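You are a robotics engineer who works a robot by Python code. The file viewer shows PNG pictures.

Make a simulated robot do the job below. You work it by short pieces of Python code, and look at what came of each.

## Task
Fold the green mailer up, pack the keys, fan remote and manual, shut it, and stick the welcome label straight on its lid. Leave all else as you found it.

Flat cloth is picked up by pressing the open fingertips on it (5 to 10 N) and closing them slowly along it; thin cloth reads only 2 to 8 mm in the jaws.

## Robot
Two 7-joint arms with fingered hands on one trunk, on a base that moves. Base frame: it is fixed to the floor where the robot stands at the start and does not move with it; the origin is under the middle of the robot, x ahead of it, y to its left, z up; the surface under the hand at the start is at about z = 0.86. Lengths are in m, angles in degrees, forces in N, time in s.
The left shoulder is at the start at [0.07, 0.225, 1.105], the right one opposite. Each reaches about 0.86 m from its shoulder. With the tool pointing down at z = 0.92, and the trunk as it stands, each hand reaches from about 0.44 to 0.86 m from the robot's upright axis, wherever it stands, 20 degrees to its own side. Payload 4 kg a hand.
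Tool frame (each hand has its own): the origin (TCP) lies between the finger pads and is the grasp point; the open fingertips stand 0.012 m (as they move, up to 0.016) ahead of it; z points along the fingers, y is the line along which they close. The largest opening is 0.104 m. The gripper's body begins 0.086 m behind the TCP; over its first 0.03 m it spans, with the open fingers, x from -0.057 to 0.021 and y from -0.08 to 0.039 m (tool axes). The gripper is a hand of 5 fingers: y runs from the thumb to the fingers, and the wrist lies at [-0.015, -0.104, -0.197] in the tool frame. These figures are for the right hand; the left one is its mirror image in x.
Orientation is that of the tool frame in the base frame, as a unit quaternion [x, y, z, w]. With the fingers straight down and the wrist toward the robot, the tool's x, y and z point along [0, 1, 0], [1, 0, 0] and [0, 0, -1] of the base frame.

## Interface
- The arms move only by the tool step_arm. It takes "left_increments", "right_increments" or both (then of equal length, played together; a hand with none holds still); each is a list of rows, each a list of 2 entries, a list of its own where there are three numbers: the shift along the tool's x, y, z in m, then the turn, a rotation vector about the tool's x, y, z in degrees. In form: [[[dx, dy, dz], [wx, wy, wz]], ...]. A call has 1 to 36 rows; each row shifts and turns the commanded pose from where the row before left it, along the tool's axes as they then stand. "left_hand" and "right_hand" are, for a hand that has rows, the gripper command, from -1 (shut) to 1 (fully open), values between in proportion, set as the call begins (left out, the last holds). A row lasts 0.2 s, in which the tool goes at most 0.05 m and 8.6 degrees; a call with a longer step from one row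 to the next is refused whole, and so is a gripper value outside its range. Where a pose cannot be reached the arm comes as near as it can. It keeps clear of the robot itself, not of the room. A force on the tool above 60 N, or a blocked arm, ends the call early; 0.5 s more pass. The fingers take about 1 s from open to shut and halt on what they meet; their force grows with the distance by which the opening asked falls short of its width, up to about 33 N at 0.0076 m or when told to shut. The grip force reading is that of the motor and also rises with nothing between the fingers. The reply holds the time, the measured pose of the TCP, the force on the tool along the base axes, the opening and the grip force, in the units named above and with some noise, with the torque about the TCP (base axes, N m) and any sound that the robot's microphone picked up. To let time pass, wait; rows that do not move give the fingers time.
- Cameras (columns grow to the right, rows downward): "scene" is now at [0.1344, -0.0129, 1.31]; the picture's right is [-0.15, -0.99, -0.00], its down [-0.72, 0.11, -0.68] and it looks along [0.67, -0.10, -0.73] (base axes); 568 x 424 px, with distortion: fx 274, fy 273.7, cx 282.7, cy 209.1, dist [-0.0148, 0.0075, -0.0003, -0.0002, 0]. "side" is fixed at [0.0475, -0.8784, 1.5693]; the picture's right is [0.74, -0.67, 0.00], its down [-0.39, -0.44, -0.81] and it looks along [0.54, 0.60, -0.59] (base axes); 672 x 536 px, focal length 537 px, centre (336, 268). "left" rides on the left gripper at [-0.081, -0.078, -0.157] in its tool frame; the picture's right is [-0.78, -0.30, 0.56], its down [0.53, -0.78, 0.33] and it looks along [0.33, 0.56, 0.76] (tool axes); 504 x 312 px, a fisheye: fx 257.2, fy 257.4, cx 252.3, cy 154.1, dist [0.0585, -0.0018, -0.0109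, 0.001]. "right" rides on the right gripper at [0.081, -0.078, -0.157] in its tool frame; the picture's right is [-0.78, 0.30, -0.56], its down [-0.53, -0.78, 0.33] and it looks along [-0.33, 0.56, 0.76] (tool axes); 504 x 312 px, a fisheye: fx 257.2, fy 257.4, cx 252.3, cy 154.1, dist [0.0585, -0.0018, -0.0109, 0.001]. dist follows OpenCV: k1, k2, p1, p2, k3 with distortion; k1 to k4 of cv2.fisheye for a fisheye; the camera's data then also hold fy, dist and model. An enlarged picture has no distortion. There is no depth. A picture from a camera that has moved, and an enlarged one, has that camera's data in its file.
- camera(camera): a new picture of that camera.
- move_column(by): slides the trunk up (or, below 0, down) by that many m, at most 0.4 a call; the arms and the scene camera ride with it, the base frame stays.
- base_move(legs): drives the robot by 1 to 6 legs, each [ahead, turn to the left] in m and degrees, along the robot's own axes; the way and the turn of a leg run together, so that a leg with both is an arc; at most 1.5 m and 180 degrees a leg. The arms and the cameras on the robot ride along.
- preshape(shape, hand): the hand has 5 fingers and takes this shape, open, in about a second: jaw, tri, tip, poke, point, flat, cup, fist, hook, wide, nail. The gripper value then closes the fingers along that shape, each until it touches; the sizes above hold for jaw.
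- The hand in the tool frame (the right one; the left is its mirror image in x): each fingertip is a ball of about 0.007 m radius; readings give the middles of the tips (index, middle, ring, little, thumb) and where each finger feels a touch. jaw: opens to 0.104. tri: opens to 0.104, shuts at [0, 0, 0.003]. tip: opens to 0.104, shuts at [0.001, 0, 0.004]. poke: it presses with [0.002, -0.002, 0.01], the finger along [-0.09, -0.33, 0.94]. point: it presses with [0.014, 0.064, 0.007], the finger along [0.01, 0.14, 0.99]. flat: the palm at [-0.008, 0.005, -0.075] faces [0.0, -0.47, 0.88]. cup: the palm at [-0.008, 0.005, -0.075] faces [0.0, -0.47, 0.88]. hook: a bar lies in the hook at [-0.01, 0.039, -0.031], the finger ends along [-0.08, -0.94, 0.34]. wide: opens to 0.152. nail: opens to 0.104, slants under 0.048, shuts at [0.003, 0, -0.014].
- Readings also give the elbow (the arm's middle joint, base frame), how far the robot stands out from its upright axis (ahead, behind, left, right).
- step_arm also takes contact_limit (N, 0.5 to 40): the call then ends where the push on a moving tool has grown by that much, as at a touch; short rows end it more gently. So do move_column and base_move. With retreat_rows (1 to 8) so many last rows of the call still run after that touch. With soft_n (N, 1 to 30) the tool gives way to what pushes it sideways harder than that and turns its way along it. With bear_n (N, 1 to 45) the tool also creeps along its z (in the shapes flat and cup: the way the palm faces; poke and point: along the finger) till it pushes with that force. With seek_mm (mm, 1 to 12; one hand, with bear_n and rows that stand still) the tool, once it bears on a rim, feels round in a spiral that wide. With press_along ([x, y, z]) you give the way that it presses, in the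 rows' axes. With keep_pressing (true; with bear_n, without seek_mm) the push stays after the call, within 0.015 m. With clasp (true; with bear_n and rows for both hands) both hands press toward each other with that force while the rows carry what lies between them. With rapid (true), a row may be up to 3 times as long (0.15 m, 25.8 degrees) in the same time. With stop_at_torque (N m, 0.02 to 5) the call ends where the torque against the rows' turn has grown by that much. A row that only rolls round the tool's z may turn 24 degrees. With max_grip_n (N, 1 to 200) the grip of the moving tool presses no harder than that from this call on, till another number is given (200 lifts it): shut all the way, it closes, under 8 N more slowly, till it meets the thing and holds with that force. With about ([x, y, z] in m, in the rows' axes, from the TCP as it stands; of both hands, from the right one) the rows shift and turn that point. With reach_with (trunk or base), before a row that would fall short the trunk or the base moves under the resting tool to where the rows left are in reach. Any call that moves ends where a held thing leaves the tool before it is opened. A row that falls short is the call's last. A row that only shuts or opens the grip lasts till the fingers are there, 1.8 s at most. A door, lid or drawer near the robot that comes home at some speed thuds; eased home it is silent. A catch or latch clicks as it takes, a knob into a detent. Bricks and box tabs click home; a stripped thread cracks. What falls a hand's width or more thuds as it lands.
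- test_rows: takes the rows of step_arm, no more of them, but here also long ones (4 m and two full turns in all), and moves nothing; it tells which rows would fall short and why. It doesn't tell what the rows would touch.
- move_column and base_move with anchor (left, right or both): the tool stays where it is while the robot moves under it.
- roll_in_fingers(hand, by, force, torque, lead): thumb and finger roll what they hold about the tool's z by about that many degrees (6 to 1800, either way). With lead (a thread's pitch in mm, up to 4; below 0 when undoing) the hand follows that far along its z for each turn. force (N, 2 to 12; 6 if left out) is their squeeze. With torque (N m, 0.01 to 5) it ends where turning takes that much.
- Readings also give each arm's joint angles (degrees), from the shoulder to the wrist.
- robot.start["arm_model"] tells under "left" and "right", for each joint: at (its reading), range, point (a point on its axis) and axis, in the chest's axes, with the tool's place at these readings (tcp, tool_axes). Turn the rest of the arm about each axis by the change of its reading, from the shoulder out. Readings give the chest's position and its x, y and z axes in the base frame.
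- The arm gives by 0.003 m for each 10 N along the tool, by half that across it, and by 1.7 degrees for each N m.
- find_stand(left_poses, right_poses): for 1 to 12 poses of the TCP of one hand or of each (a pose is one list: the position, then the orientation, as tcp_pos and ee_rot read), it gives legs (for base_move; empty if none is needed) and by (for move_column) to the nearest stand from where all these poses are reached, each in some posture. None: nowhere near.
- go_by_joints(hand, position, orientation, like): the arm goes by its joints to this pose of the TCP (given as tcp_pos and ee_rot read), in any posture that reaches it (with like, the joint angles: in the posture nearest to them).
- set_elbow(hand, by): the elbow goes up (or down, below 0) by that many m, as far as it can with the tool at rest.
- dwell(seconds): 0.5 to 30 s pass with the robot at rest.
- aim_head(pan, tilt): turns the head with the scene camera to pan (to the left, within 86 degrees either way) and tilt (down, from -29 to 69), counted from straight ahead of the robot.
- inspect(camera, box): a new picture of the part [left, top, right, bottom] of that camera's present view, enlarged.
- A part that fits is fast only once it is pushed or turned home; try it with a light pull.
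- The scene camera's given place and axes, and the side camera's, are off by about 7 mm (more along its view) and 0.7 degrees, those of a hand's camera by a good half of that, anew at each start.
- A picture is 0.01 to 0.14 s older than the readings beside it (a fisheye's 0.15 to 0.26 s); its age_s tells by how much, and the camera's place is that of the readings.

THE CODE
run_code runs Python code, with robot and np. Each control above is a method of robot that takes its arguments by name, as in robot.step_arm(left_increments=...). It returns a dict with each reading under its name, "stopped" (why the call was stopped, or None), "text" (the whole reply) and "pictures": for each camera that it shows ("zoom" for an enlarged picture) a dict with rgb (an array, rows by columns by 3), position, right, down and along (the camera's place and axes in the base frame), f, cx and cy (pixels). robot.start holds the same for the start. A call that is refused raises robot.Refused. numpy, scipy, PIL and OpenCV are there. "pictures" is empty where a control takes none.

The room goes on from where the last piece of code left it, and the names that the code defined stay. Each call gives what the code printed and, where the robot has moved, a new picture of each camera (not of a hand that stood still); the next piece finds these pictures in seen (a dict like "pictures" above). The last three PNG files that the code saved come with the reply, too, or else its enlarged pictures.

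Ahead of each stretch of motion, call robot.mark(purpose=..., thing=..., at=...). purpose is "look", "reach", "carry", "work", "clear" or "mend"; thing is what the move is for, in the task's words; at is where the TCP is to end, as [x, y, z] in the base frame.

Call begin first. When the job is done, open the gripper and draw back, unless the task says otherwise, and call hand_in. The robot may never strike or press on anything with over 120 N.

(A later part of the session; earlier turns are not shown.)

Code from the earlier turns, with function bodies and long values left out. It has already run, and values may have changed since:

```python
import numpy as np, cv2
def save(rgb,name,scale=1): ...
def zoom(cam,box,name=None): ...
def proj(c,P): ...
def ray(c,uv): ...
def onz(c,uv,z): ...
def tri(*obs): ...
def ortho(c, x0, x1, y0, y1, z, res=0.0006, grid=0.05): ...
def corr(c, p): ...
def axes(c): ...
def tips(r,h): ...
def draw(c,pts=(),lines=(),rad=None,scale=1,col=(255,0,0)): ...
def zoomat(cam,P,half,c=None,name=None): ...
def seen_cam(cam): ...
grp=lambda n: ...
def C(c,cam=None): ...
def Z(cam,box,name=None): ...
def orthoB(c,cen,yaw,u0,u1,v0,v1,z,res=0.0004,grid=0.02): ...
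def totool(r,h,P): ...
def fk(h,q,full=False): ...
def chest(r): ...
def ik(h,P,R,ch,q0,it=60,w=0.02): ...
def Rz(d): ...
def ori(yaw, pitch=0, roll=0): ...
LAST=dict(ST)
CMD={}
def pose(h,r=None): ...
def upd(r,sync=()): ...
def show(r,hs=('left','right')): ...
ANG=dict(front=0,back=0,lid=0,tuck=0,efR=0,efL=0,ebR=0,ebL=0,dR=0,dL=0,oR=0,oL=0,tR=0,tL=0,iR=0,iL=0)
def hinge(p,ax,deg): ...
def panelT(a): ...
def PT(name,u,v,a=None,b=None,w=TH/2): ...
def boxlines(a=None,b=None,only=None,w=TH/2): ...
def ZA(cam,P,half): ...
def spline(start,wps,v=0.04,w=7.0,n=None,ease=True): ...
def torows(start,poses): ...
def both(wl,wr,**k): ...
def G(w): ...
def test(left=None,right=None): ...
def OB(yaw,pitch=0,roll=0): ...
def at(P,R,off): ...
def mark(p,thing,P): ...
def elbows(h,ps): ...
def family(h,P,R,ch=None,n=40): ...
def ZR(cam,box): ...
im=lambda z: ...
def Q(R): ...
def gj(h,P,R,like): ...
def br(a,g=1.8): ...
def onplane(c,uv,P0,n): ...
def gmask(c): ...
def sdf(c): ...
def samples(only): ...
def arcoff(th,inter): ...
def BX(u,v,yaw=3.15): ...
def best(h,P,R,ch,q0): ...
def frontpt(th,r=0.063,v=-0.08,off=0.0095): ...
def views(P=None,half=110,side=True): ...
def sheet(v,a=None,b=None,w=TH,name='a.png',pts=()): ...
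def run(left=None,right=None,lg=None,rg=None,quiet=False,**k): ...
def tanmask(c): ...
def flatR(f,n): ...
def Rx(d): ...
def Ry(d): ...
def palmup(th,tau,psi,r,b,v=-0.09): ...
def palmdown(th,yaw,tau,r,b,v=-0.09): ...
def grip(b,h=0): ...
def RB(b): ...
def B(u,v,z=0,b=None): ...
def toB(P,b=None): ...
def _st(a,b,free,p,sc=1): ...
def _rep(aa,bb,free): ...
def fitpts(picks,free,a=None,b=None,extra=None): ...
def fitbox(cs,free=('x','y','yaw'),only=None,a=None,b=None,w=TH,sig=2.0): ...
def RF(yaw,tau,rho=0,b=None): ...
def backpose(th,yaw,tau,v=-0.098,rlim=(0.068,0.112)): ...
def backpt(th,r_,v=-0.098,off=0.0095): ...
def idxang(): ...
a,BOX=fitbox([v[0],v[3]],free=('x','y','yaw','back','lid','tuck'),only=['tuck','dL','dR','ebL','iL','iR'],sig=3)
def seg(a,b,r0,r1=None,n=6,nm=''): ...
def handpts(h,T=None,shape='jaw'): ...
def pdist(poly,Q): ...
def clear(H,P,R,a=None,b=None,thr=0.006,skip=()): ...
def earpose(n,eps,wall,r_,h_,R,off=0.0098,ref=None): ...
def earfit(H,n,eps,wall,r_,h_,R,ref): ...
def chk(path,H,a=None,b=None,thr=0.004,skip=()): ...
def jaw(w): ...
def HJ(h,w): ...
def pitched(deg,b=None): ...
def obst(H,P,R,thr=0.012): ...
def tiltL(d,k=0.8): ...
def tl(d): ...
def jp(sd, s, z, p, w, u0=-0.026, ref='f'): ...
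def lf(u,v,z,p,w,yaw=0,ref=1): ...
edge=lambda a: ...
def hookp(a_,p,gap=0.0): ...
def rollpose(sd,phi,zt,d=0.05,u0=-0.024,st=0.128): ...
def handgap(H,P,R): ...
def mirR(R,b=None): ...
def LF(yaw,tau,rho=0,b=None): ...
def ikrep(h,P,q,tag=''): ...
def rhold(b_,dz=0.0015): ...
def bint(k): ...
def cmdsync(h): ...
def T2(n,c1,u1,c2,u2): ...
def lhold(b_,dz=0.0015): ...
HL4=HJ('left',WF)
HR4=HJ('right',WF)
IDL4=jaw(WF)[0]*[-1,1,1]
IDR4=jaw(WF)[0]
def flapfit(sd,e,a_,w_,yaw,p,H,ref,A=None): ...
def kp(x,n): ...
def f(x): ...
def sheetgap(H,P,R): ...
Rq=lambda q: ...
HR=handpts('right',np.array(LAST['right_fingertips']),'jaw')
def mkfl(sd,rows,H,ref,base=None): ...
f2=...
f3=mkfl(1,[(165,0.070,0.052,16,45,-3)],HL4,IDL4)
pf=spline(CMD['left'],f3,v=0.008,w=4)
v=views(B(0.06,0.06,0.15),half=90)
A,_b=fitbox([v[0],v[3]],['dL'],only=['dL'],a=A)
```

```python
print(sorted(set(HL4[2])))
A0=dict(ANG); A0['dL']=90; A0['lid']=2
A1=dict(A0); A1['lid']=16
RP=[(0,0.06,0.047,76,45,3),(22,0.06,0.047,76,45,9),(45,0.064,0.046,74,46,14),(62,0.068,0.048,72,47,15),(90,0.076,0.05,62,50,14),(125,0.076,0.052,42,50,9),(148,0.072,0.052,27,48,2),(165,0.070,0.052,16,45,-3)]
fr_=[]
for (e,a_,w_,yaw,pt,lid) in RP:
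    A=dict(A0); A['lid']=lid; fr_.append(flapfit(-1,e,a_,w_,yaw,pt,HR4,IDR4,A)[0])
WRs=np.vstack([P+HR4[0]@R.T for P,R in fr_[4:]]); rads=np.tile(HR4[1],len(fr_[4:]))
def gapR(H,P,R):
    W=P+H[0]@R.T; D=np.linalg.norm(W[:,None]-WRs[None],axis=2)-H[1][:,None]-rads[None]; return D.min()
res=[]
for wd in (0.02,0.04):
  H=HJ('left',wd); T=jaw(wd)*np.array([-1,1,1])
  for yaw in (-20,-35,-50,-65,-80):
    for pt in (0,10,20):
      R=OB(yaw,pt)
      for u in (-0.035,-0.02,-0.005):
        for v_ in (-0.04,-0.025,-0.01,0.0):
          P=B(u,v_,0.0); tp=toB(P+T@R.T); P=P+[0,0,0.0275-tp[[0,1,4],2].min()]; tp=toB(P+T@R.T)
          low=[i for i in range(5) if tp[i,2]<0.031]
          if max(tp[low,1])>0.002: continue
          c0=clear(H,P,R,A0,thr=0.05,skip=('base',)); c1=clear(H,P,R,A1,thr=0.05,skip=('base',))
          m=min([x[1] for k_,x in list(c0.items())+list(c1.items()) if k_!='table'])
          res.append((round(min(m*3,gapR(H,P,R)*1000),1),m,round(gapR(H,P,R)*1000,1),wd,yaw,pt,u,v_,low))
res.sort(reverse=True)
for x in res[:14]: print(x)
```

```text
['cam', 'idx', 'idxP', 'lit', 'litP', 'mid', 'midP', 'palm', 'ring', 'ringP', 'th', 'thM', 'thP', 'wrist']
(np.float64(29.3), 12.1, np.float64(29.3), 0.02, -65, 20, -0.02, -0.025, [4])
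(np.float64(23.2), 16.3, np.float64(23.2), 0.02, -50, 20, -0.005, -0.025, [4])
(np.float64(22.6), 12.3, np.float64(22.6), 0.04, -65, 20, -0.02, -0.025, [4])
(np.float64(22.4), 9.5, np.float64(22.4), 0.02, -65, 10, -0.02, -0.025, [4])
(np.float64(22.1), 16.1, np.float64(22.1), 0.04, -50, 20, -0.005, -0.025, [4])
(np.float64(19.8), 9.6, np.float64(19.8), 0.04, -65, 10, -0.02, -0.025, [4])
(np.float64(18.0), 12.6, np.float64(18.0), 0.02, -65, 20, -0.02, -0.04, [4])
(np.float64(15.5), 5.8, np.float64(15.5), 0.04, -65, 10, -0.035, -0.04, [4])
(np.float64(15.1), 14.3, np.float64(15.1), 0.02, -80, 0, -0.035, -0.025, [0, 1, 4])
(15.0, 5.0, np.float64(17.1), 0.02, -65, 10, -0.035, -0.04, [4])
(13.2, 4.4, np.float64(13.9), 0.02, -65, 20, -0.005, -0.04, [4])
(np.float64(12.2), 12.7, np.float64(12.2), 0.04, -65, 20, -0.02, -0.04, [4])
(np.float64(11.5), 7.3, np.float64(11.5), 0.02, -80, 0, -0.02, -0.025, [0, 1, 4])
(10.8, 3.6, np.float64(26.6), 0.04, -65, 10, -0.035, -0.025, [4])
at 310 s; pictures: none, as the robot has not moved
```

```python
Rw=OB(0,25); Pw_=B(-0.0775,0.048,0.060)
print('gap',gapR(HJ('left',0.004),Pw_,Rw), clear(HJ('left',0.004),Pw_,Rw,A0,thr=0.012), clear(HL4,Pw_,Rw,A0,thr=0.012))
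wl=[at(B(0.035,0.074,0.150),OB(-18,45),IDL4),at(B(-0.005,0.072,0.146),OB(-14,42),IDL4),(B(-0.058,0.055,0.118),OB(-3,30)),(Pw_+RB(BOX)@np.array([0.004,0,0.04]),Rw)]
pl=spline(CMD['left'],wl,v=0.025,w=6); chk(pl,HL4,A0,thr=0.008,skip=('dL',))
for q in pl: print(np.round(toB(q[0]),3),handgap(HL4,*q))
t=robot.test_rows(left_increments=torows(CMD['left'],pl+[(Pw_,Rw)]))['text']; print(t[:300])
if t.startswith('every row'):
    mark('reach','green mailer front wall',Pw_)
    r=run(left=pl)
    A=dict(A0); v=views(B(0.05,0.06,0.13),half=90)
    A,_b=fitbox([v[0],v[3]],['lid'],only=['lid','tuck'],a=A)
    A,_b=fitbox([v[0],v[3],v[1]],['dL'],only=['dL'],a=A)
    sheet(v,A)
```

```text
gap 0.027412778300098205 {'front': ('lit', -3.0)} {}
0 [0.041 0.077 0.134] {'lid': ('ring', 7.1)}
[0.041 0.077 0.134] ('th', 'midP', np.float64(67.3))
[0.023 0.084 0.133] ('th', 'midP', np.float64(72.8))
[-0.     0.088  0.133] ('idx', 'midP', np.float64(76.9))
[-0.023  0.084  0.131] ('idx', 'midP', np.float64(72.0))
[-0.036  0.076  0.128] ('idx', 'midP', np.float64(66.2))
[-0.046  0.066  0.125] ('idx', 'idxP', np.float64(56.8))
[-0.057  0.056  0.119] ('idx', 'idxP', np.float64(48.1))
[-0.068  0.05   0.107] ('idx', 'idxP', np.float64(44.2))
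[-0.074  0.048  0.1  ] ('idx', 'idxP', np.float64(43.5))
every row is in reach
left fingertips at the last pose, as now bent (base frame): [[0.461, 0.153, 0.925], [0.456, 0.169, 0.925], [0.45, 0.185, 0.929], [0.444, 0.198, 0.941], [0.411, 0.145, 0.903]]
left err mm [ 0.3  0.6 -1.9] deg 0.3 box [-0.0731  0.0485  0.0981]
t 311.8 stopped: None
   left_tcp_pos: [0.4391, 0.1525, 0.9571]
   left_ee_rot: [0.586, 0.78, 0.174, 0.132]
   left_wrist_force: [0.4, -1.2, 0.4]
   left_moment: [0.05, -0.02, -0.03]
   left_gripper_width: 0.0395
   left_grasp_force: 0.0
   left_fingertips: [[-0.0059, 0.0271, 0.0046], [0.0105, 0.0282, 0.0047], [0.0275, 0.0277, -0.0001], [0.0423, 0.03, -0.0119], [0.0, -0.0284, 0.0034]]
   left_joint angles: [2.7, -3.0, -41.5, 126.5, -35.8, -77.7, 29.7]
   left_elbow: [0.0351, 0.2152, 0.9062]
   left joints allow a turn about the tool's z of: [300.0, -10.0]
fit {'lid': 2.0} [0.5227 0.1261 0.859 ] {'yaw': 16.04} inliers 0.25
fit {'dL': 83.9} [0.5227 0.1261 0.859 ] {'yaw': 16.04} inliers 0.69
at 312 s; pictures: scene, left, side, a.png
```

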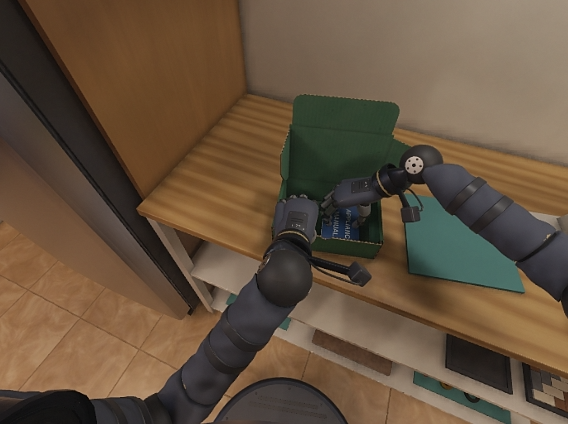

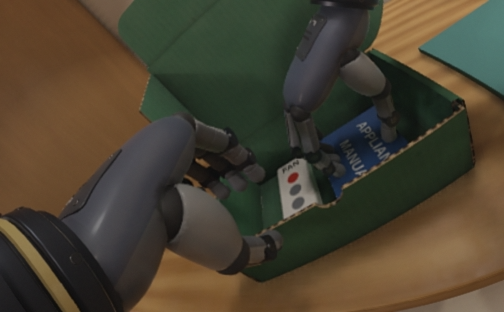

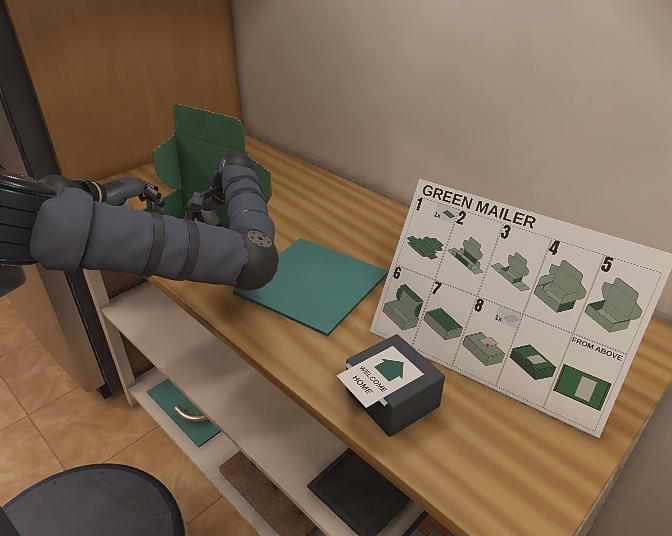

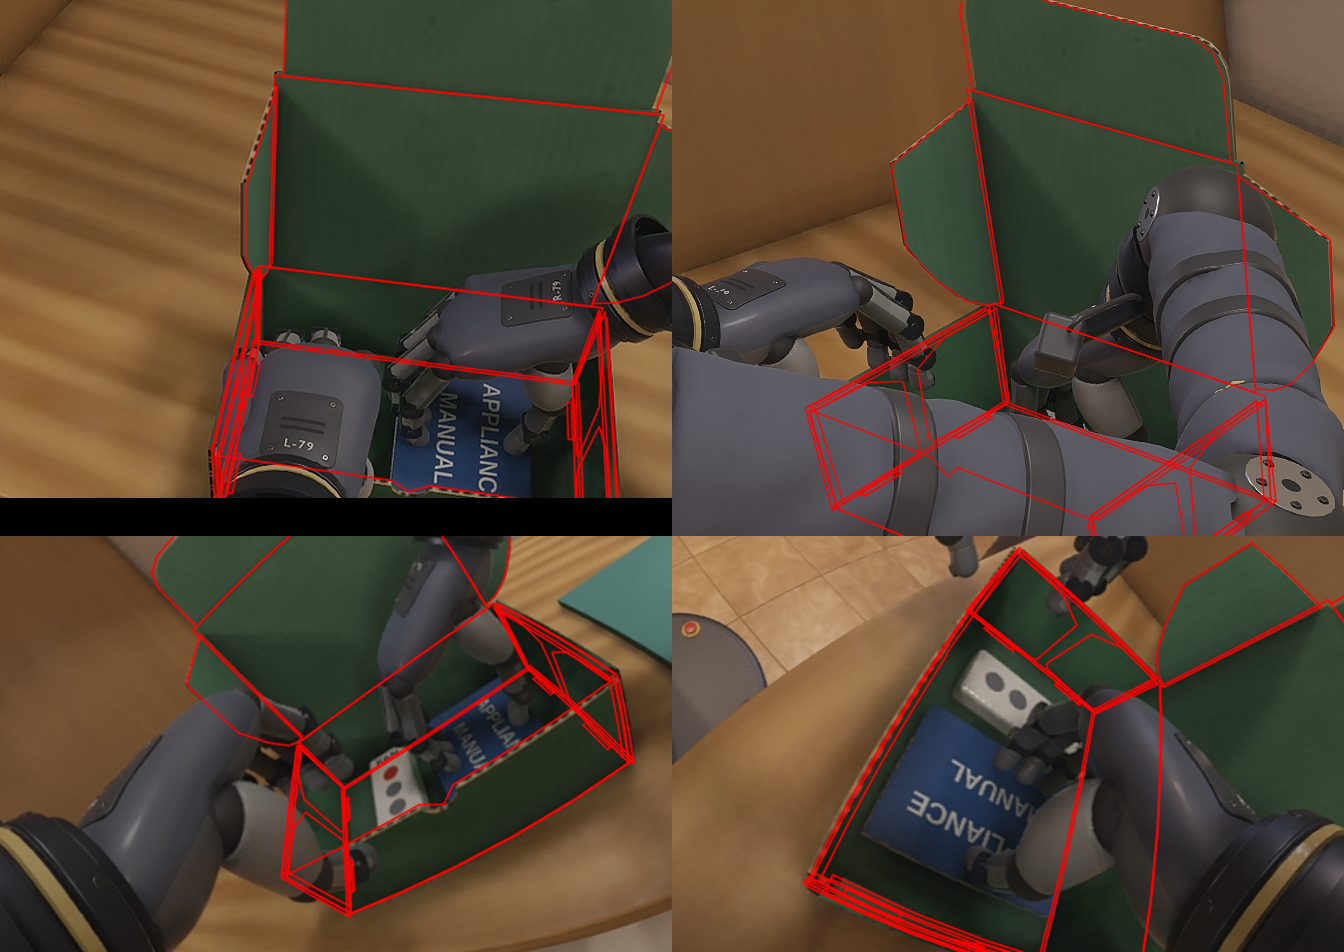

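```python
ANG['dL']=84; ANG['lid']=2.0
cmdsync('right'); p,R=CMD['right']
Rr=OB(76,45)
wr=[(B(-0.003,-0.038,0.06),OB(90,1)),(B(-0.006,-0.06,0.108),OB(88,6)),(B(0.0,-0.15,0.122),OB(82,28)),at(B(0.045,-0.20,0.139),OB(77,43),IDR4),at(B(0.098,-0.195,0.138),Rr,IDR4),at(B(0.107,-0.158,0.138),Rr,IDR4)]
pr=spline((p,R),wr,v=0.032,w=7); print(len(pr)); chk(pr,HR4,thr=0.006)
print([round(float(sheetgap(HR4,*q)[1])) for q in pr])
Pw_=B(-0.0775,0.048,0.056)
pl=spline(CMD['left'],[(Pw_,Rw)],v=0.012,n=6); 
pl=[CMD['left']]*4+pl; pl=pl+[pl[-1]]*(len(pr)-len(pl))
t=robot.test_rows(left_increments=torows(CMD['left'],pl),right_increments=torows((p,R),pr))['text']; print(t[:400])
```

```text
right cmd-meas mm [-0.8 -1.5 -8.8] deg [-0.4  0.5 -0.5]
15
14 [ 0.108 -0.18   0.121] {'dR': ('idxP', 4.4)}
[313, 317, 307, 287, 252, 212, 171, 134, 97, 59, 32, 22, 32, 55, 67]
every row is in reach
left fingertips at the last pose, as now bent (base frame): [[0.461, 0.153, 0.921], [0.457, 0.17, 0.922], [0.45, 0.185, 0.925], [0.444, 0.198, 0.937], [0.411, 0.145, 0.899]]
right fingertips at the last pose, as now bent (base frame): [[0.67, 0.008, 1.0], [0.687, 0.008, 1.0], [0.703, 0.007, 1.002], [0.719, 0.001, 1.013], [0.678, -0.037, 0.956]]
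at 312 s; pictures: scene, side
```

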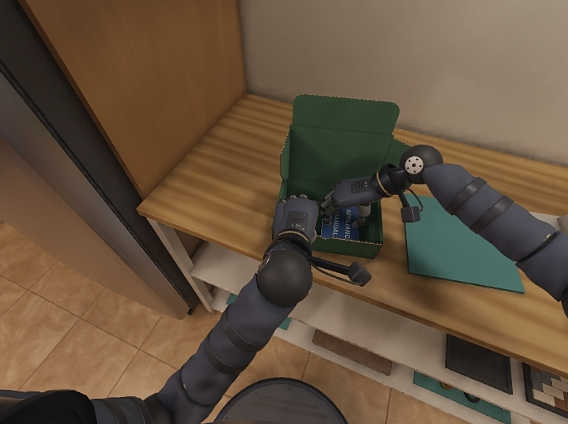

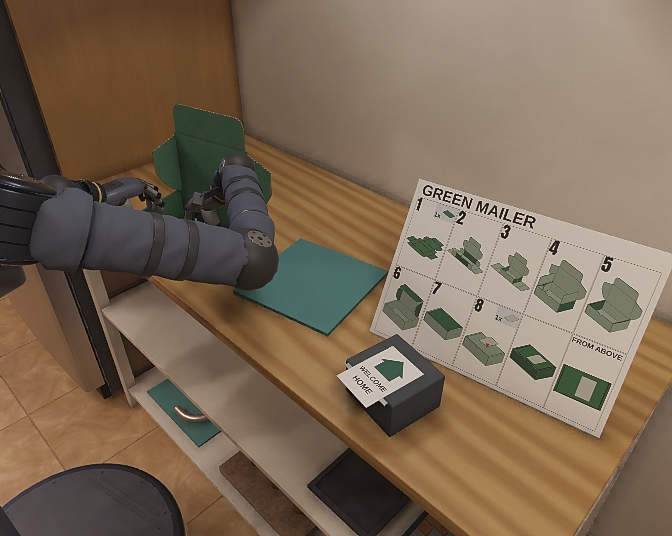

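```python
wr=[(B(-0.003,-0.038,0.06),OB(90,1)),(B(-0.006,-0.06,0.108),OB(88,5)),(B(0.0,-0.145,0.124),OB(80,20)),at(B(0.045,-0.193,0.137),OB(75,30),IDR4),at(B(0.099,-0.191,0.135),OB(75,33),IDR4),at(B(0.107,-0.159,0.137),OB(76,43),IDR4)]
pr=spline((p,R),wr,v=0.032,w=7); print(len(pr)); chk(pr,HR4,thr=0.007)
sg=[round(float(sheetgap(HR4,*q)[1])) for q in pr]; print(sg)
pl=spline(CMD['left'],[(Pw_,Rw)],v=0.012,n=6); 
pl=[CMD['left']]*4+pl; pl=pl+[pl[-1]]*(len(pr)-len(pl))
t=robot.test_rows(left_increments=torows(CMD['left'],pl),right_increments=torows((p,R),pr))['text']; print(t[:100])
if t.startswith('every row') and min(sg)>35:
    mark('reach','green mailer right dust flap',pr[-1][0])
    r=run(left=pl,right=pr,rg=G(0.04))
    v=views(B(0.03,-0.03,0.1),half=120); sheet(v)
```

```text
15
13 [ 0.105 -0.191  0.122] {'dR': ('idx', 5.9)}
14 [ 0.107 -0.182  0.121] {'dR': ('idxP', 4.6)}
[313, 317, 309, 291, 260, 220, 181, 148, 113, 82, 60, 48, 51, 61, 67]
every row is in reach
left fingertips at the last pose, as now bent (base frame): [[0.461, 0.153, 0.
left err mm [ 7.2  1.2 41.8] deg 0.1 box [-0.0702  0.0471  0.0978]
right err mm [-144.5  109.8  -76.6] deg 44.3 box [-0.0011 -0.0366  0.0446]
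t 312.8 stopped: stopped in row 3 (right hand): the held thing left the tool; the commanded pose is now the measured one
   left_tcp_pos: [0.4422, 0.152, 0.9568]
   left_ee_rot: [0.588, 0.779, 0.173, 0.13]
   left_wrist_force: [0.4, -0.1, 0.5]
   left_moment: [0.0, -0.01, 0.02]
   left_gripper_width: 0.0395
   left_grasp_force: 0.2
   left_fingertips: [[-0.0059, 0.0271, 0.0046], [0.0105, 0.0282, 0.0047], [0.0275, 0.0277, -0.0001], [0.0423, 0.03, -0.0119], [0.0, -0.0284, 0.0034]]
   left_joint angles: [2.8, -3.1, -41.4, 126.6, -35.7, -77.8, 29.6]
   left_elbow: [0.0381, 0.2138, 0.9063]
   right_tcp_pos: [0.5318, 0.0906, 0.9036]
   right_ee_rot: [-0.14, 0.99, 0.008, -0.003]
   right_wrist_force: [0.4, 0.2, 0.5]
   right_moment: [-0.01, 0.0, -0.02]
   right_gripper_width: 0.039
   right_grasp_force: 0.1
   right_fingertips: [[0.0059, 0.0278, 0.0039], [-0.0115, 0.0271, 0.0036], [-0.0274, 0.0276, 0.0004], [-0.043, 0.0299, -0.0116], [0.0005, -0.028, 0.0028]]
   right_joint angles: [57.0, 33.2, -63.2, 85.9, 89.6, -67.6, -47.8]
   right_elbow: [0.4184, -0.2779, 1.0855]
   left joints allow a turn about the tool's z of: [300.0, -10.0]
   right joints allow a turn about the tool's z of: [120.0, -130.0]
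   stopped in row 3 (right hand): the held thing left the tool; the commanded pose is now the measured one
at 313 s; pictures: scene, right, side, a.png
```

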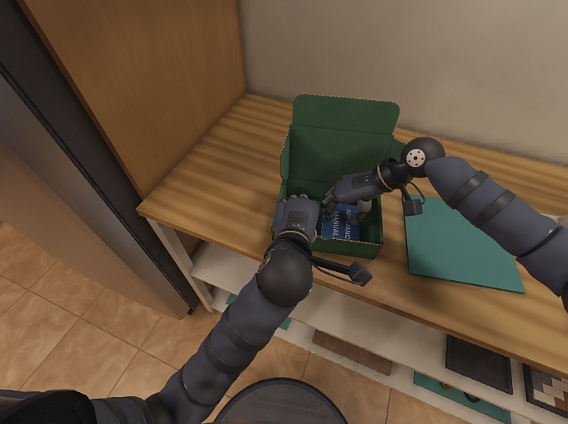

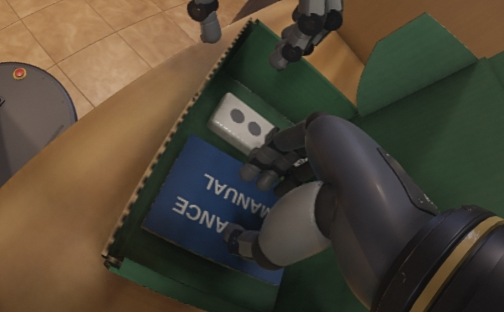

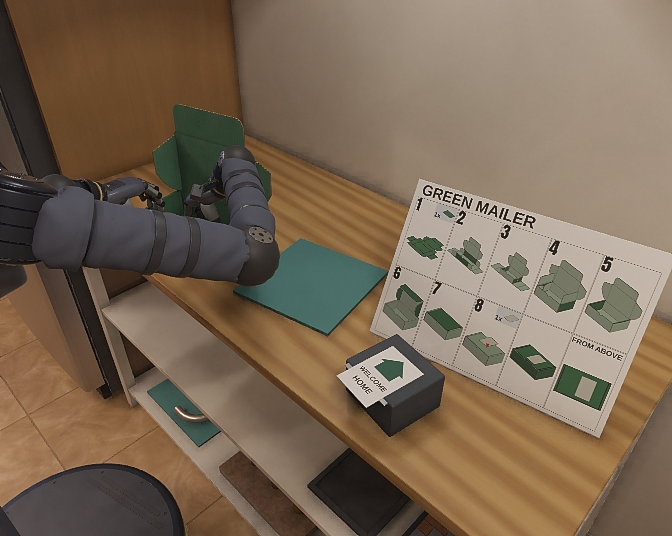

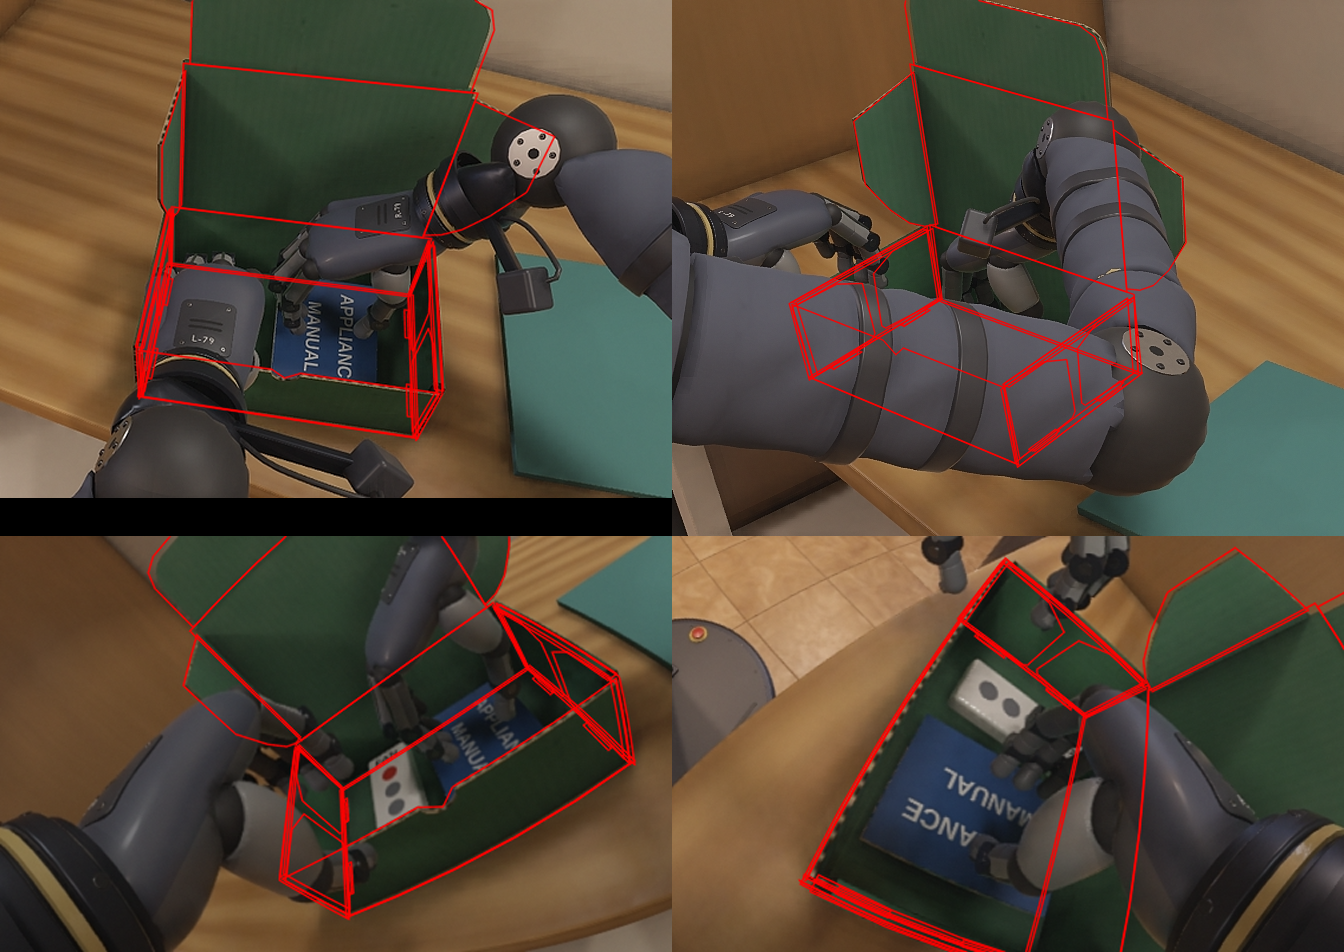

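```python
pr=spline(CMD['right'],wr[1:] if False else [(B(-0.003,-0.04,0.075),OB(90,2))]+wr[1:],v=0.032,w=7); print(len(pr)); chk(pr,HR4,thr=0.006)
pl=spline(CMD['left'],[(Pw_,Rw)],v=0.012,n=6); 
pl=[CMD['left']]*3+pl; pl=pl+[pl[-1]]*(len(pr)-len(pl))
r=run(left=pl,right=pr)
v=views(B(0.03,-0.03,0.1),half=120); sheet(v)
```

```text
14
12 [ 0.105 -0.191  0.122] {'dR': ('idx', 5.9)}
13 [ 0.107 -0.182  0.121] {'dR': ('idxP', 4.6)}
left err mm [-2.  -1.   0.4] deg 0.0 box [-0.0797  0.0476  0.0564]
right err mm [ 0.6 -1.5  0.8] deg 0.3 box [ 0.1076 -0.1837  0.122 ]
t 316.7 stopped: None
   left_tcp_pos: [0.433, 0.1498, 0.9154]
   left_ee_rot: [0.587, 0.78, 0.173, 0.13]
   left_wrist_force: [0.4, 0.0, -0.3]
   left_moment: [0.0, 0.01, 0.0]
   left_gripper_width: 0.0395
   left_grasp_force: 0.0
   left_fingertips: [[-0.0059, 0.0271, 0.0046], [0.0105, 0.0282, 0.0047], [0.0275, 0.0277, -0.0001], [0.0423, 0.03, -0.0119], [0.0, -0.0284, 0.0034]]
   left_joint angles: [5.8, 7.5, -48.9, 123.9, -35.2, -77.9, 43.9]
   left_elbow: [0.0356, 0.2763, 0.9045]
   right_tcp_pos: [0.6769, -0.0207, 0.981]
   right_ee_rot: [-0.016, 0.931, 0.364, -0.006]
   right_wrist_force: [0.2, 0.6, 0.2]
   right_moment: [-0.01, 0.01, -0.03]
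   right_gripper_width: 0.0402
   right_grasp_force: 0.1
   right_fingertips: [[0.0059, 0.0278, 0.0039], [-0.0115, 0.0271, 0.0036], [-0.0274, 0.0276, 0.0004], [-0.043, 0.0299, -0.0116], [0.0005, -0.028, 0.0028]]
   right_joint angles: [49.6, 37.2, -35.5, 52.6, 128.9, -74.5, -87.3]
   right_elbow: [0.3961, -0.3086, 1.069]
   left joints allow a turn about the tool's z of: [310.0, -30.0]
   right joints allow a turn about the tool's z of: [60.0, -30.0]
at 317 s; pictures: scene, right, left, side, a.png
```

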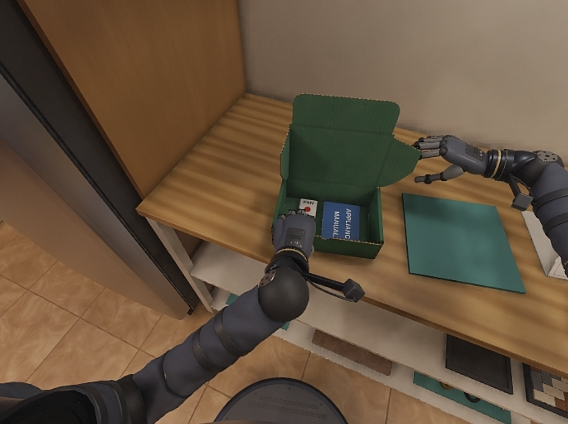

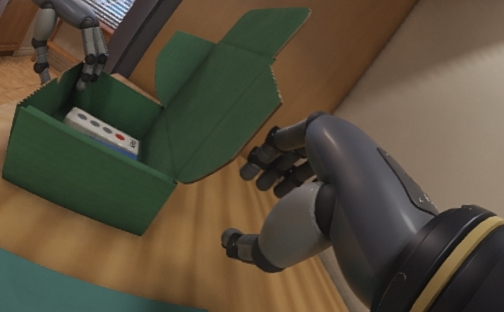

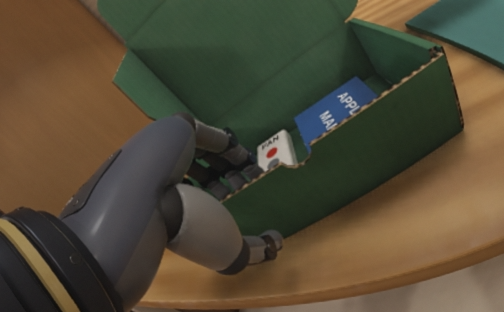

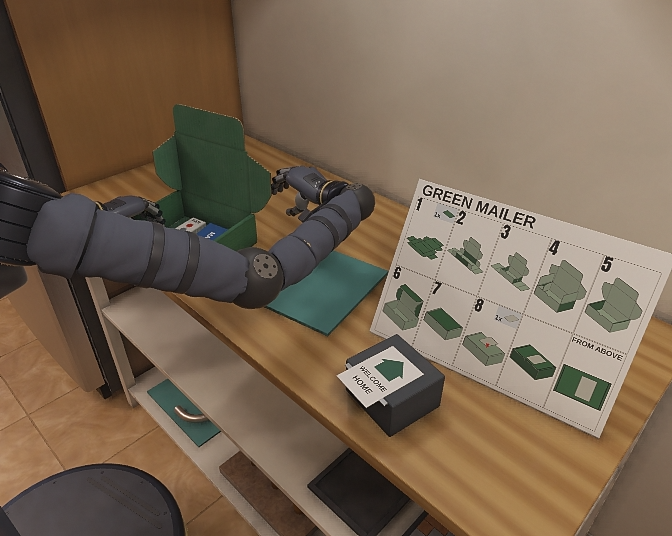

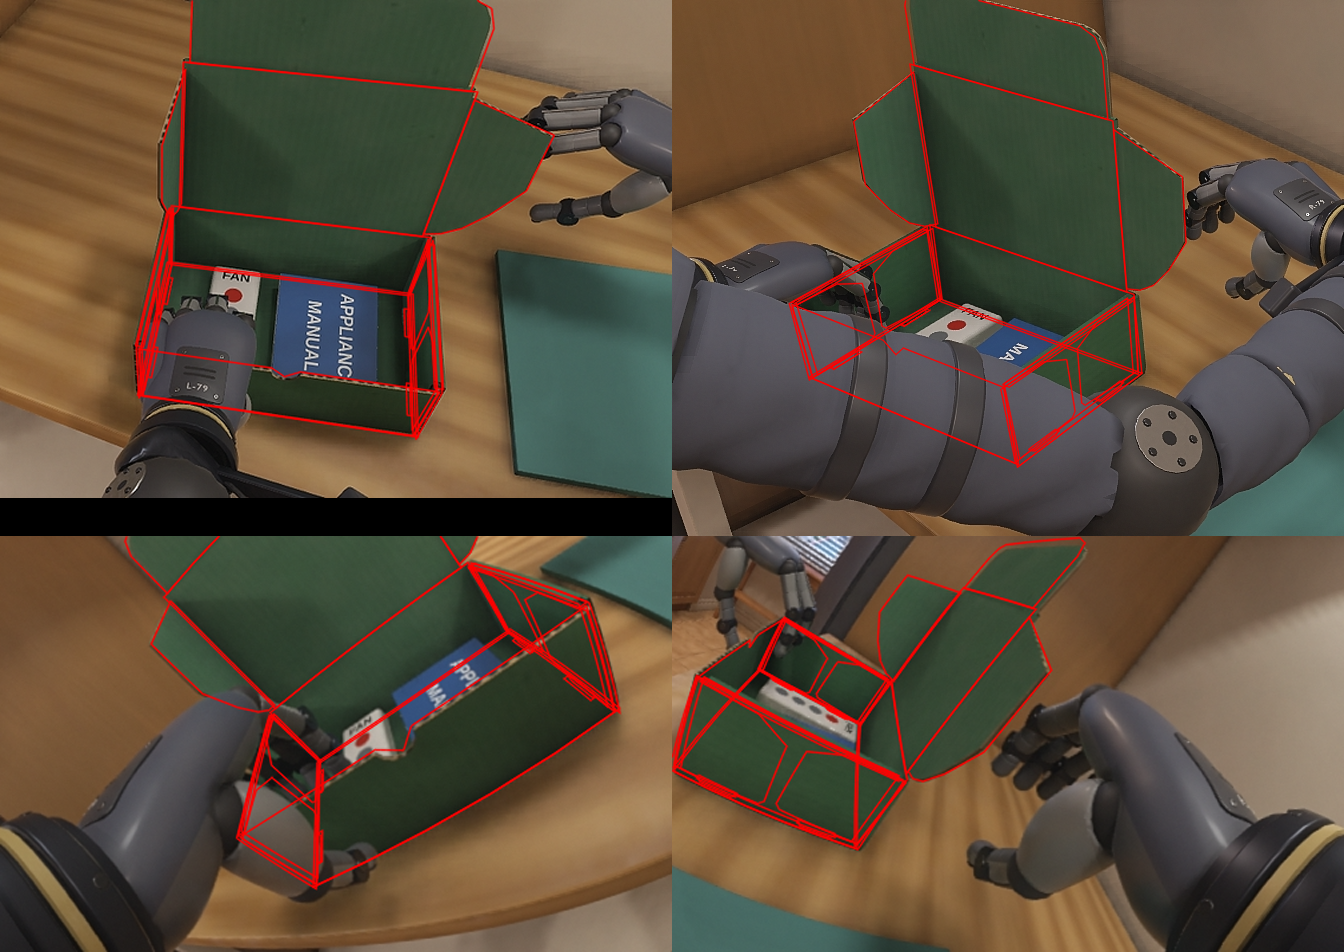

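```python
p,R=CMD['left']
mark('work','green mailer front wall',p)
r=run(left=[(p,R)],lg=-1,max_grip_n=22)
if np.linalg.norm(LAST['left_wrist_force'])<6:
    p,R=CMD['left']
    r=run(left=[(p+[0,0,-0.003],R)]*3,bear_n=14,keep_pressing=True,press_along=[float(x) for x in R.T@np.array([0,0,-1.])])
v=views(B(0.0,0.0,0.07),half=110); sheet(v)
```

```text
left err mm [-2.3 -1.2  0.2] deg 0.3 box [-0.08    0.0475  0.0562]
t 318.8 stopped: None
   left_tcp_pos: [0.4327, 0.1496, 0.9152]
   left_ee_rot: [0.589, 0.779, 0.172, 0.129]
   left_wrist_force: [-0.3, 0.0, 1.2]
   left_mean force: [0.19, -0.25, 0.4]
   left_moment: [-0.06, 0.21, -0.18]
   left_gripper_width: 0.0
   left_grasp_force: 21.9
   left_fingertips: [[-0.0072, 0.0024, 0.0042], [0.0117, 0.0035, 0.0031], [0.0278, 0.0026, -0.0004], [0.0437, 0.0063, -0.0124], [-0.0011, -0.0102, 0.0022]]
   left_touch: [[-0.0072, -0.0013, 0.0022], [0.0116, -0.0018, 0.0004], [0.0272, -0.0012, -0.0011], [0.0427, 0.0021, -0.0132], [-0.0011, -0.0052, 0.0042]]
   left_joint angles: [5.9, 7.5, -48.8, 124.0, -34.6, -78.1, 43.6]
   left_elbow: [0.0367, 0.2792, 0.9028]
   left joints allow a turn about the tool's z of: [310.0, -30.0]
left err mm [-5.6 -2.   2.5] deg 0.3 box [-0.0834  0.0476  0.0555]
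t 319.9 stopped: None
   left_tcp_pos: [0.4294, 0.1488, 0.9145]
   left_ee_rot: [0.589, 0.779, 0.174, 0.132]
   left_wrist_force: [-2.4, -0.1, 14.0]
   left_mean force: [-1.99, 0.27, 14.4]
   left_still pressing with: 14
   left_moment: [0.01, 0.33, -0.1]
   left_gripper_width: 0.0
   left_grasp_force: 22.0
   left_fingertips: [[-0.0057, 0.0043, 0.0037], [0.0109, 0.0043, 0.0027], [0.0283, 0.0036, 0.001], [0.0425, 0.0069, -0.0113], [0.0001, -0.0089, 0.002]]
   left_touch: [[-0.007, 0.0058, -0.0177], [0.0102, -0.0003, 0.0016], [0.0266, -0.001, -0.0011], [0.0441, 0.0019, -0.0131], [-0.0005, -0.0035, 0.0043]]
   left_joint angles: [5.5, 7.7, -48.9, 123.7, -35.1, -77.2, 44.2]
   left_elbow: [0.0326, 0.277, 0.9048]
   left joints allow a turn about the tool's z of: [310.0, -30.0]
at 320 s; pictures: scene, left, side, a.png
```

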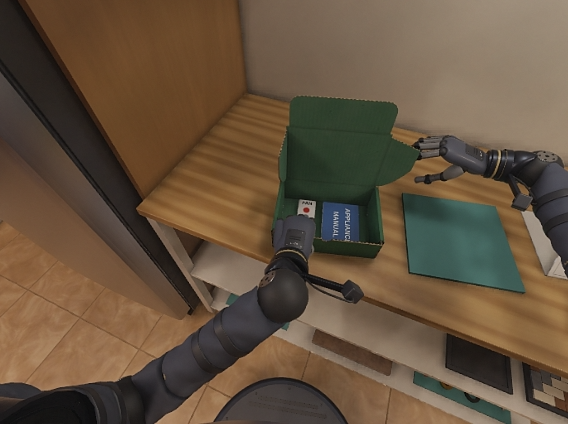

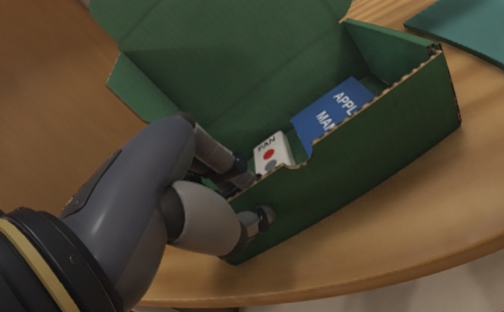

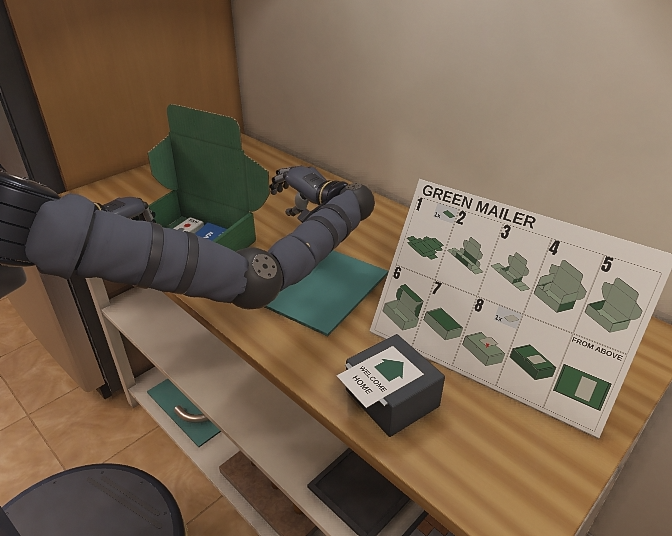

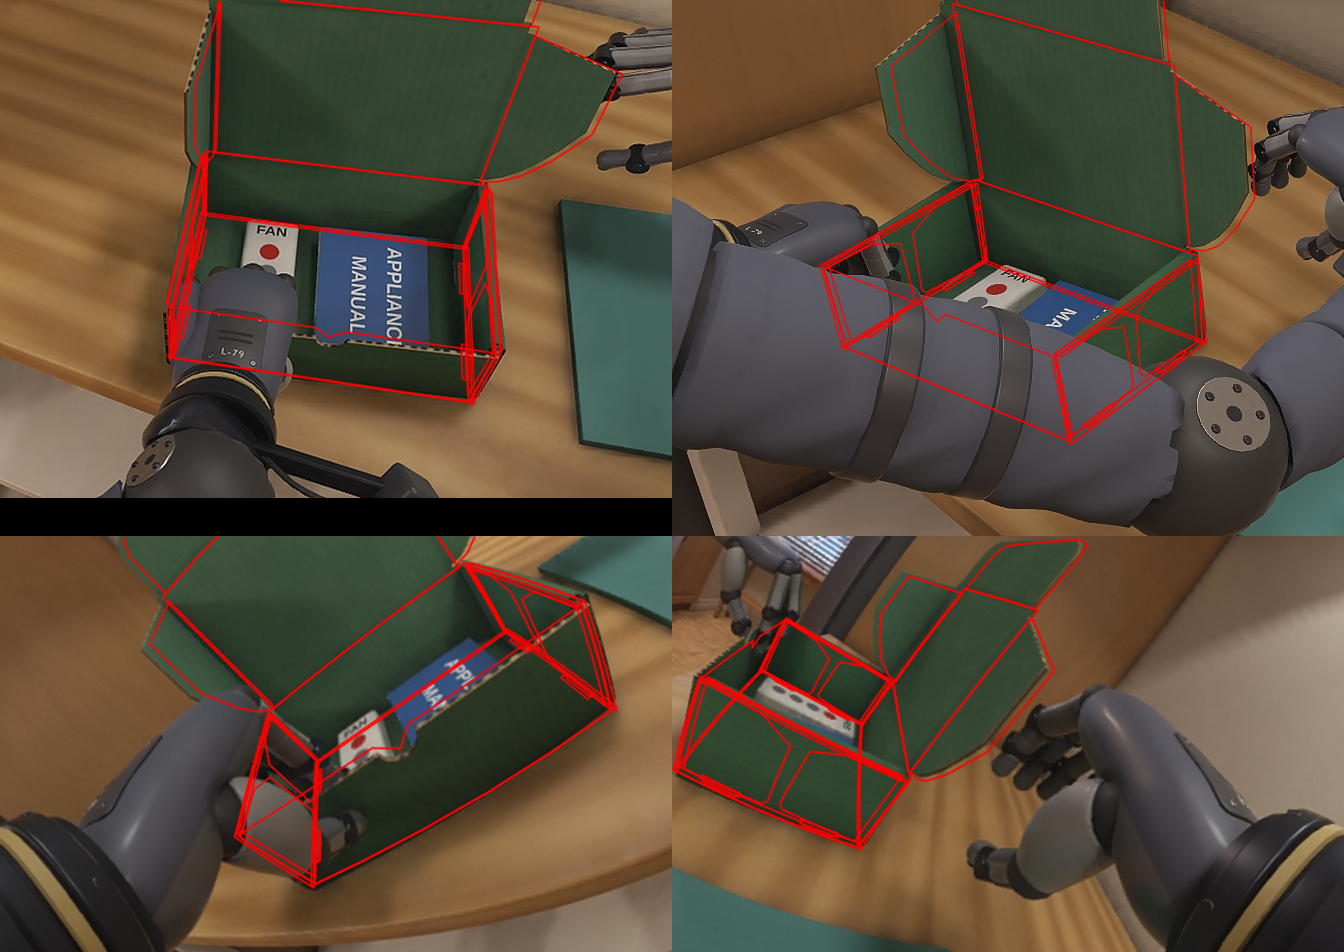

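```python
vv=views(B(0.04,0.0,0.12),half=130)
A,b=fitbox([vv[0],vv[3]],['x','y','yaw','lid'],only=['lid','tuck','dR','oR','back'])
A,b=fitbox([vv[0],vv[3],vv[1]],['front'],only=['front'],a=A,b=b)
sheet(vv,A,b)
```

```text
fit {'lid': 2.6} [0.5194 0.1283 0.859 ] {'yaw': 17.7} inliers 0.81
fit {'front': 83.3} [0.5194 0.1283 0.859 ] {'yaw': 17.7} inliers 0.43
at 320 s; pictures: a.png
```

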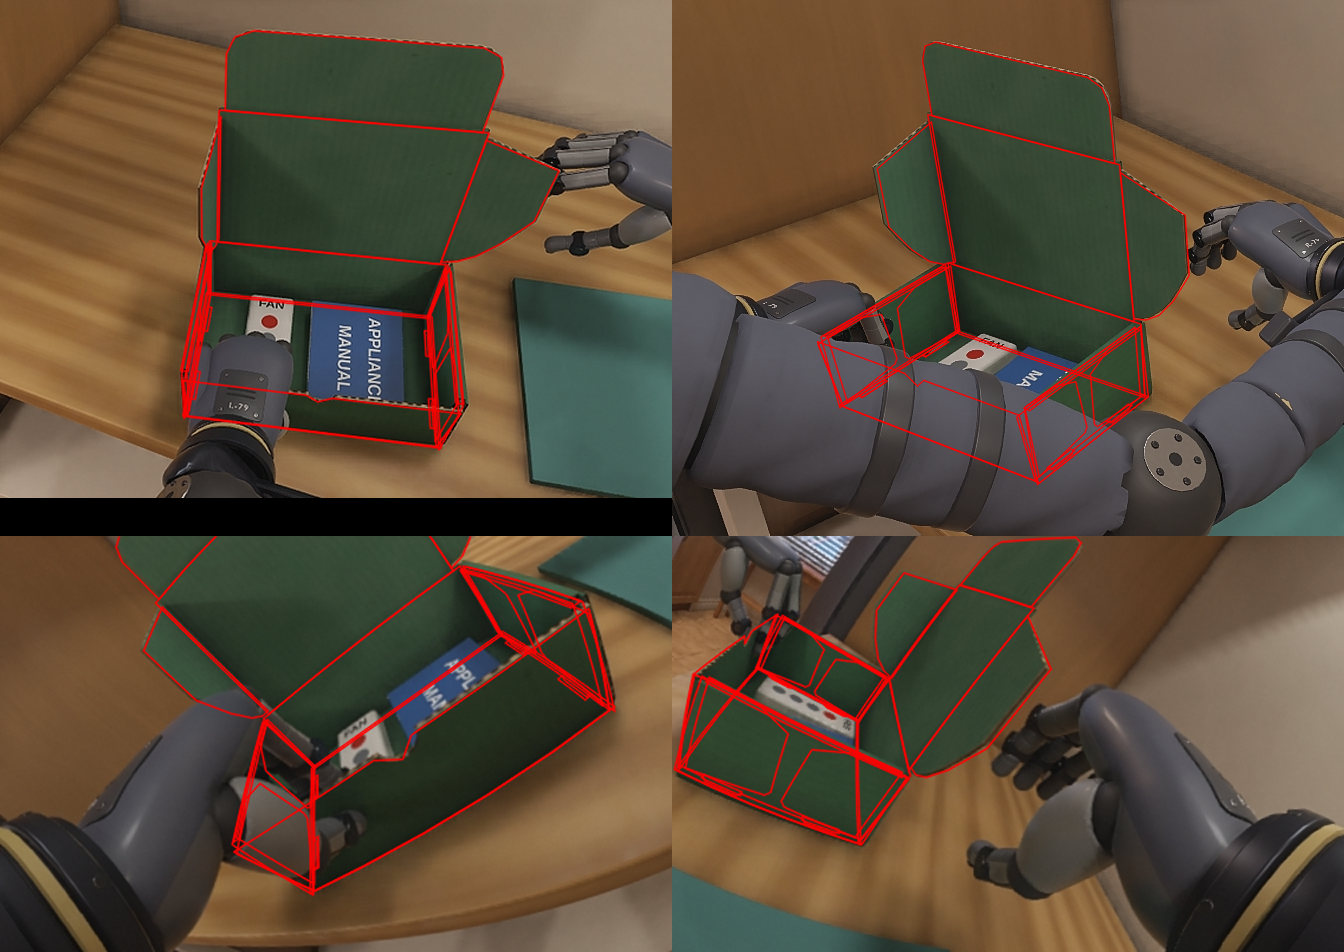

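```python
BOX.update(b); ANG.update(A); ANG['front']=85
HR=handpts('left',np.array(LAST['left_fingertips']),'jaw'); WR=pose('left')[0]+HR[0]@pose('left')[1].T
fr_=mkfl(-1,[(0,0.06,0.047,76,44,3),(22,0.06,0.047,76,45,8),(45,0.064,0.046,74,46,13),(62,0.068,0.047,72,47,15),(90,0.076,0.049,62,50,14),(125,0.076,0.051,42,50,9),(148,0.072,0.051,27,48,2),(165,0.070,0.051,16,45,-2),(175,0.070,0.051,8,45,-4)],HR4,IDR4)
pf=spline(CMD['right'],fr_[:7],v=0.014,w=6)
t=robot.test_rows(right_increments=torows(CMD['right'],pf+fr_[7:]))['text']; print(len(pf),t[:300])
if t.startswith('every row'):
    mark('work','green mailer right dust flap',fr_[-1][0])
    r=run(right=pf); print(LAST['left_wrist_force'])
    A=dict(ANG); A['dR']=143; A['lid']=2
    v=views(B(0.05,-0.03,0.13),half=110)
    A,_b=fitbox([v[0],v[3]],['lid'],only=['lid','tuck'],a=A)
    A,_b=fitbox([v[0],v[2]],['dR'],only=['dR'],a=A)
    sheet(v,A)
```

```text
0 [ 0.102 -0.155  0.138] {'dR': ('idxP', -0.2)} ('idx', 'idxP', np.float64(245.9))
22 [ 0.069 -0.155  0.137] {'dR': ('idx', -0.0)} ('idx', 'idxP', np.float64(225.2))
45 [ 0.046 -0.147  0.137] {'dR': ('idx', 0.0)} ('idx', 'idxP', np.float64(205.8))
62 [ 0.032 -0.138  0.137] {'dR': ('idx', 0.0)} ('idx', 'idxP', np.float64(191.0))
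90 [ 0.02  -0.118  0.144] {'dR': ('idx', 0.0)} ('idx', 'idxP', np.float64(167.6))
125 [ 0.028 -0.087  0.149] {'lid': ('ring', 17.2), 'dR': ('idx', -0.0)} ('cam', 'cam', np.float64(95.2))
148 [ 0.049 -0.07   0.151] {'lid': ('ring', 12.3), 'dR': ('idx', -0.0)} ('cam', 'cam', np.float64(39.2))
165 [ 0.066 -0.061  0.15 ] {'lid': ('ring', 6.3), 'dR': ('mid', -0.1)} ('cam', 'cam', np.float64(33.1))
175 [ 0.076 -0.058  0.149] {'lid': ('mid', 2.8), 'dR': ('mid', -0.2)} ('cam', 'palm', np.float64(29.9))
18 every row is in reach
right fingertips at the last pose, as now bent (base frame): [[0.61, 0.095, 1.008], [0.618, 0.079, 1.008], [0.623, 0.064, 1.012], [0.623, 0.047, 1.021], [0.577, 0.072, 0.97]]
right err mm [-2.2 -2.7  1.2] deg 0.2 box [ 0.0303 -0.0865  0.1345]
t 324.0 stopped: None
   right_tcp_pos: [0.5745, 0.0551, 0.9935]
   right_ee_rot: [0.35, 0.844, 0.376, 0.157]
   right_wrist_force: [-1.2, -0.3, 0.1]
   right_moment: [0.02, -0.02, -0.02]
   right_gripper_width: 0.0402
   right_grasp_force: 0.1
   right_fingertips: [[0.0059, 0.0278, 0.0039], [-0.0115, 0.0271, 0.0036], [-0.0274, 0.0276, 0.0004], [-0.043, 0.0299, -0.0116], [0.0005, -0.028, 0.0028]]
   right_touch: [[0.0086, 0.0291, 0.0128], -, -, -, -]
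   right_joint angles: [46.2, 57.1, -74.4, 118.9, 146.5, 33.4, -83.4]
   right_elbow: [0.3515, -0.4039, 1.1001]
   right joints allow a turn about the tool's z of: [130.0, -290.0]
[2.3, 2.0, 13.7]
fit {'lid': 1.1} [0.5194 0.1283 0.859 ] {'yaw': 17.7} inliers 0.25
fit {'dR': 146.1} [0.5194 0.1283 0.859 ] {'yaw': 17.7} inliers 0.48
at 324 s; pictures: scene, right, side, a.png
```

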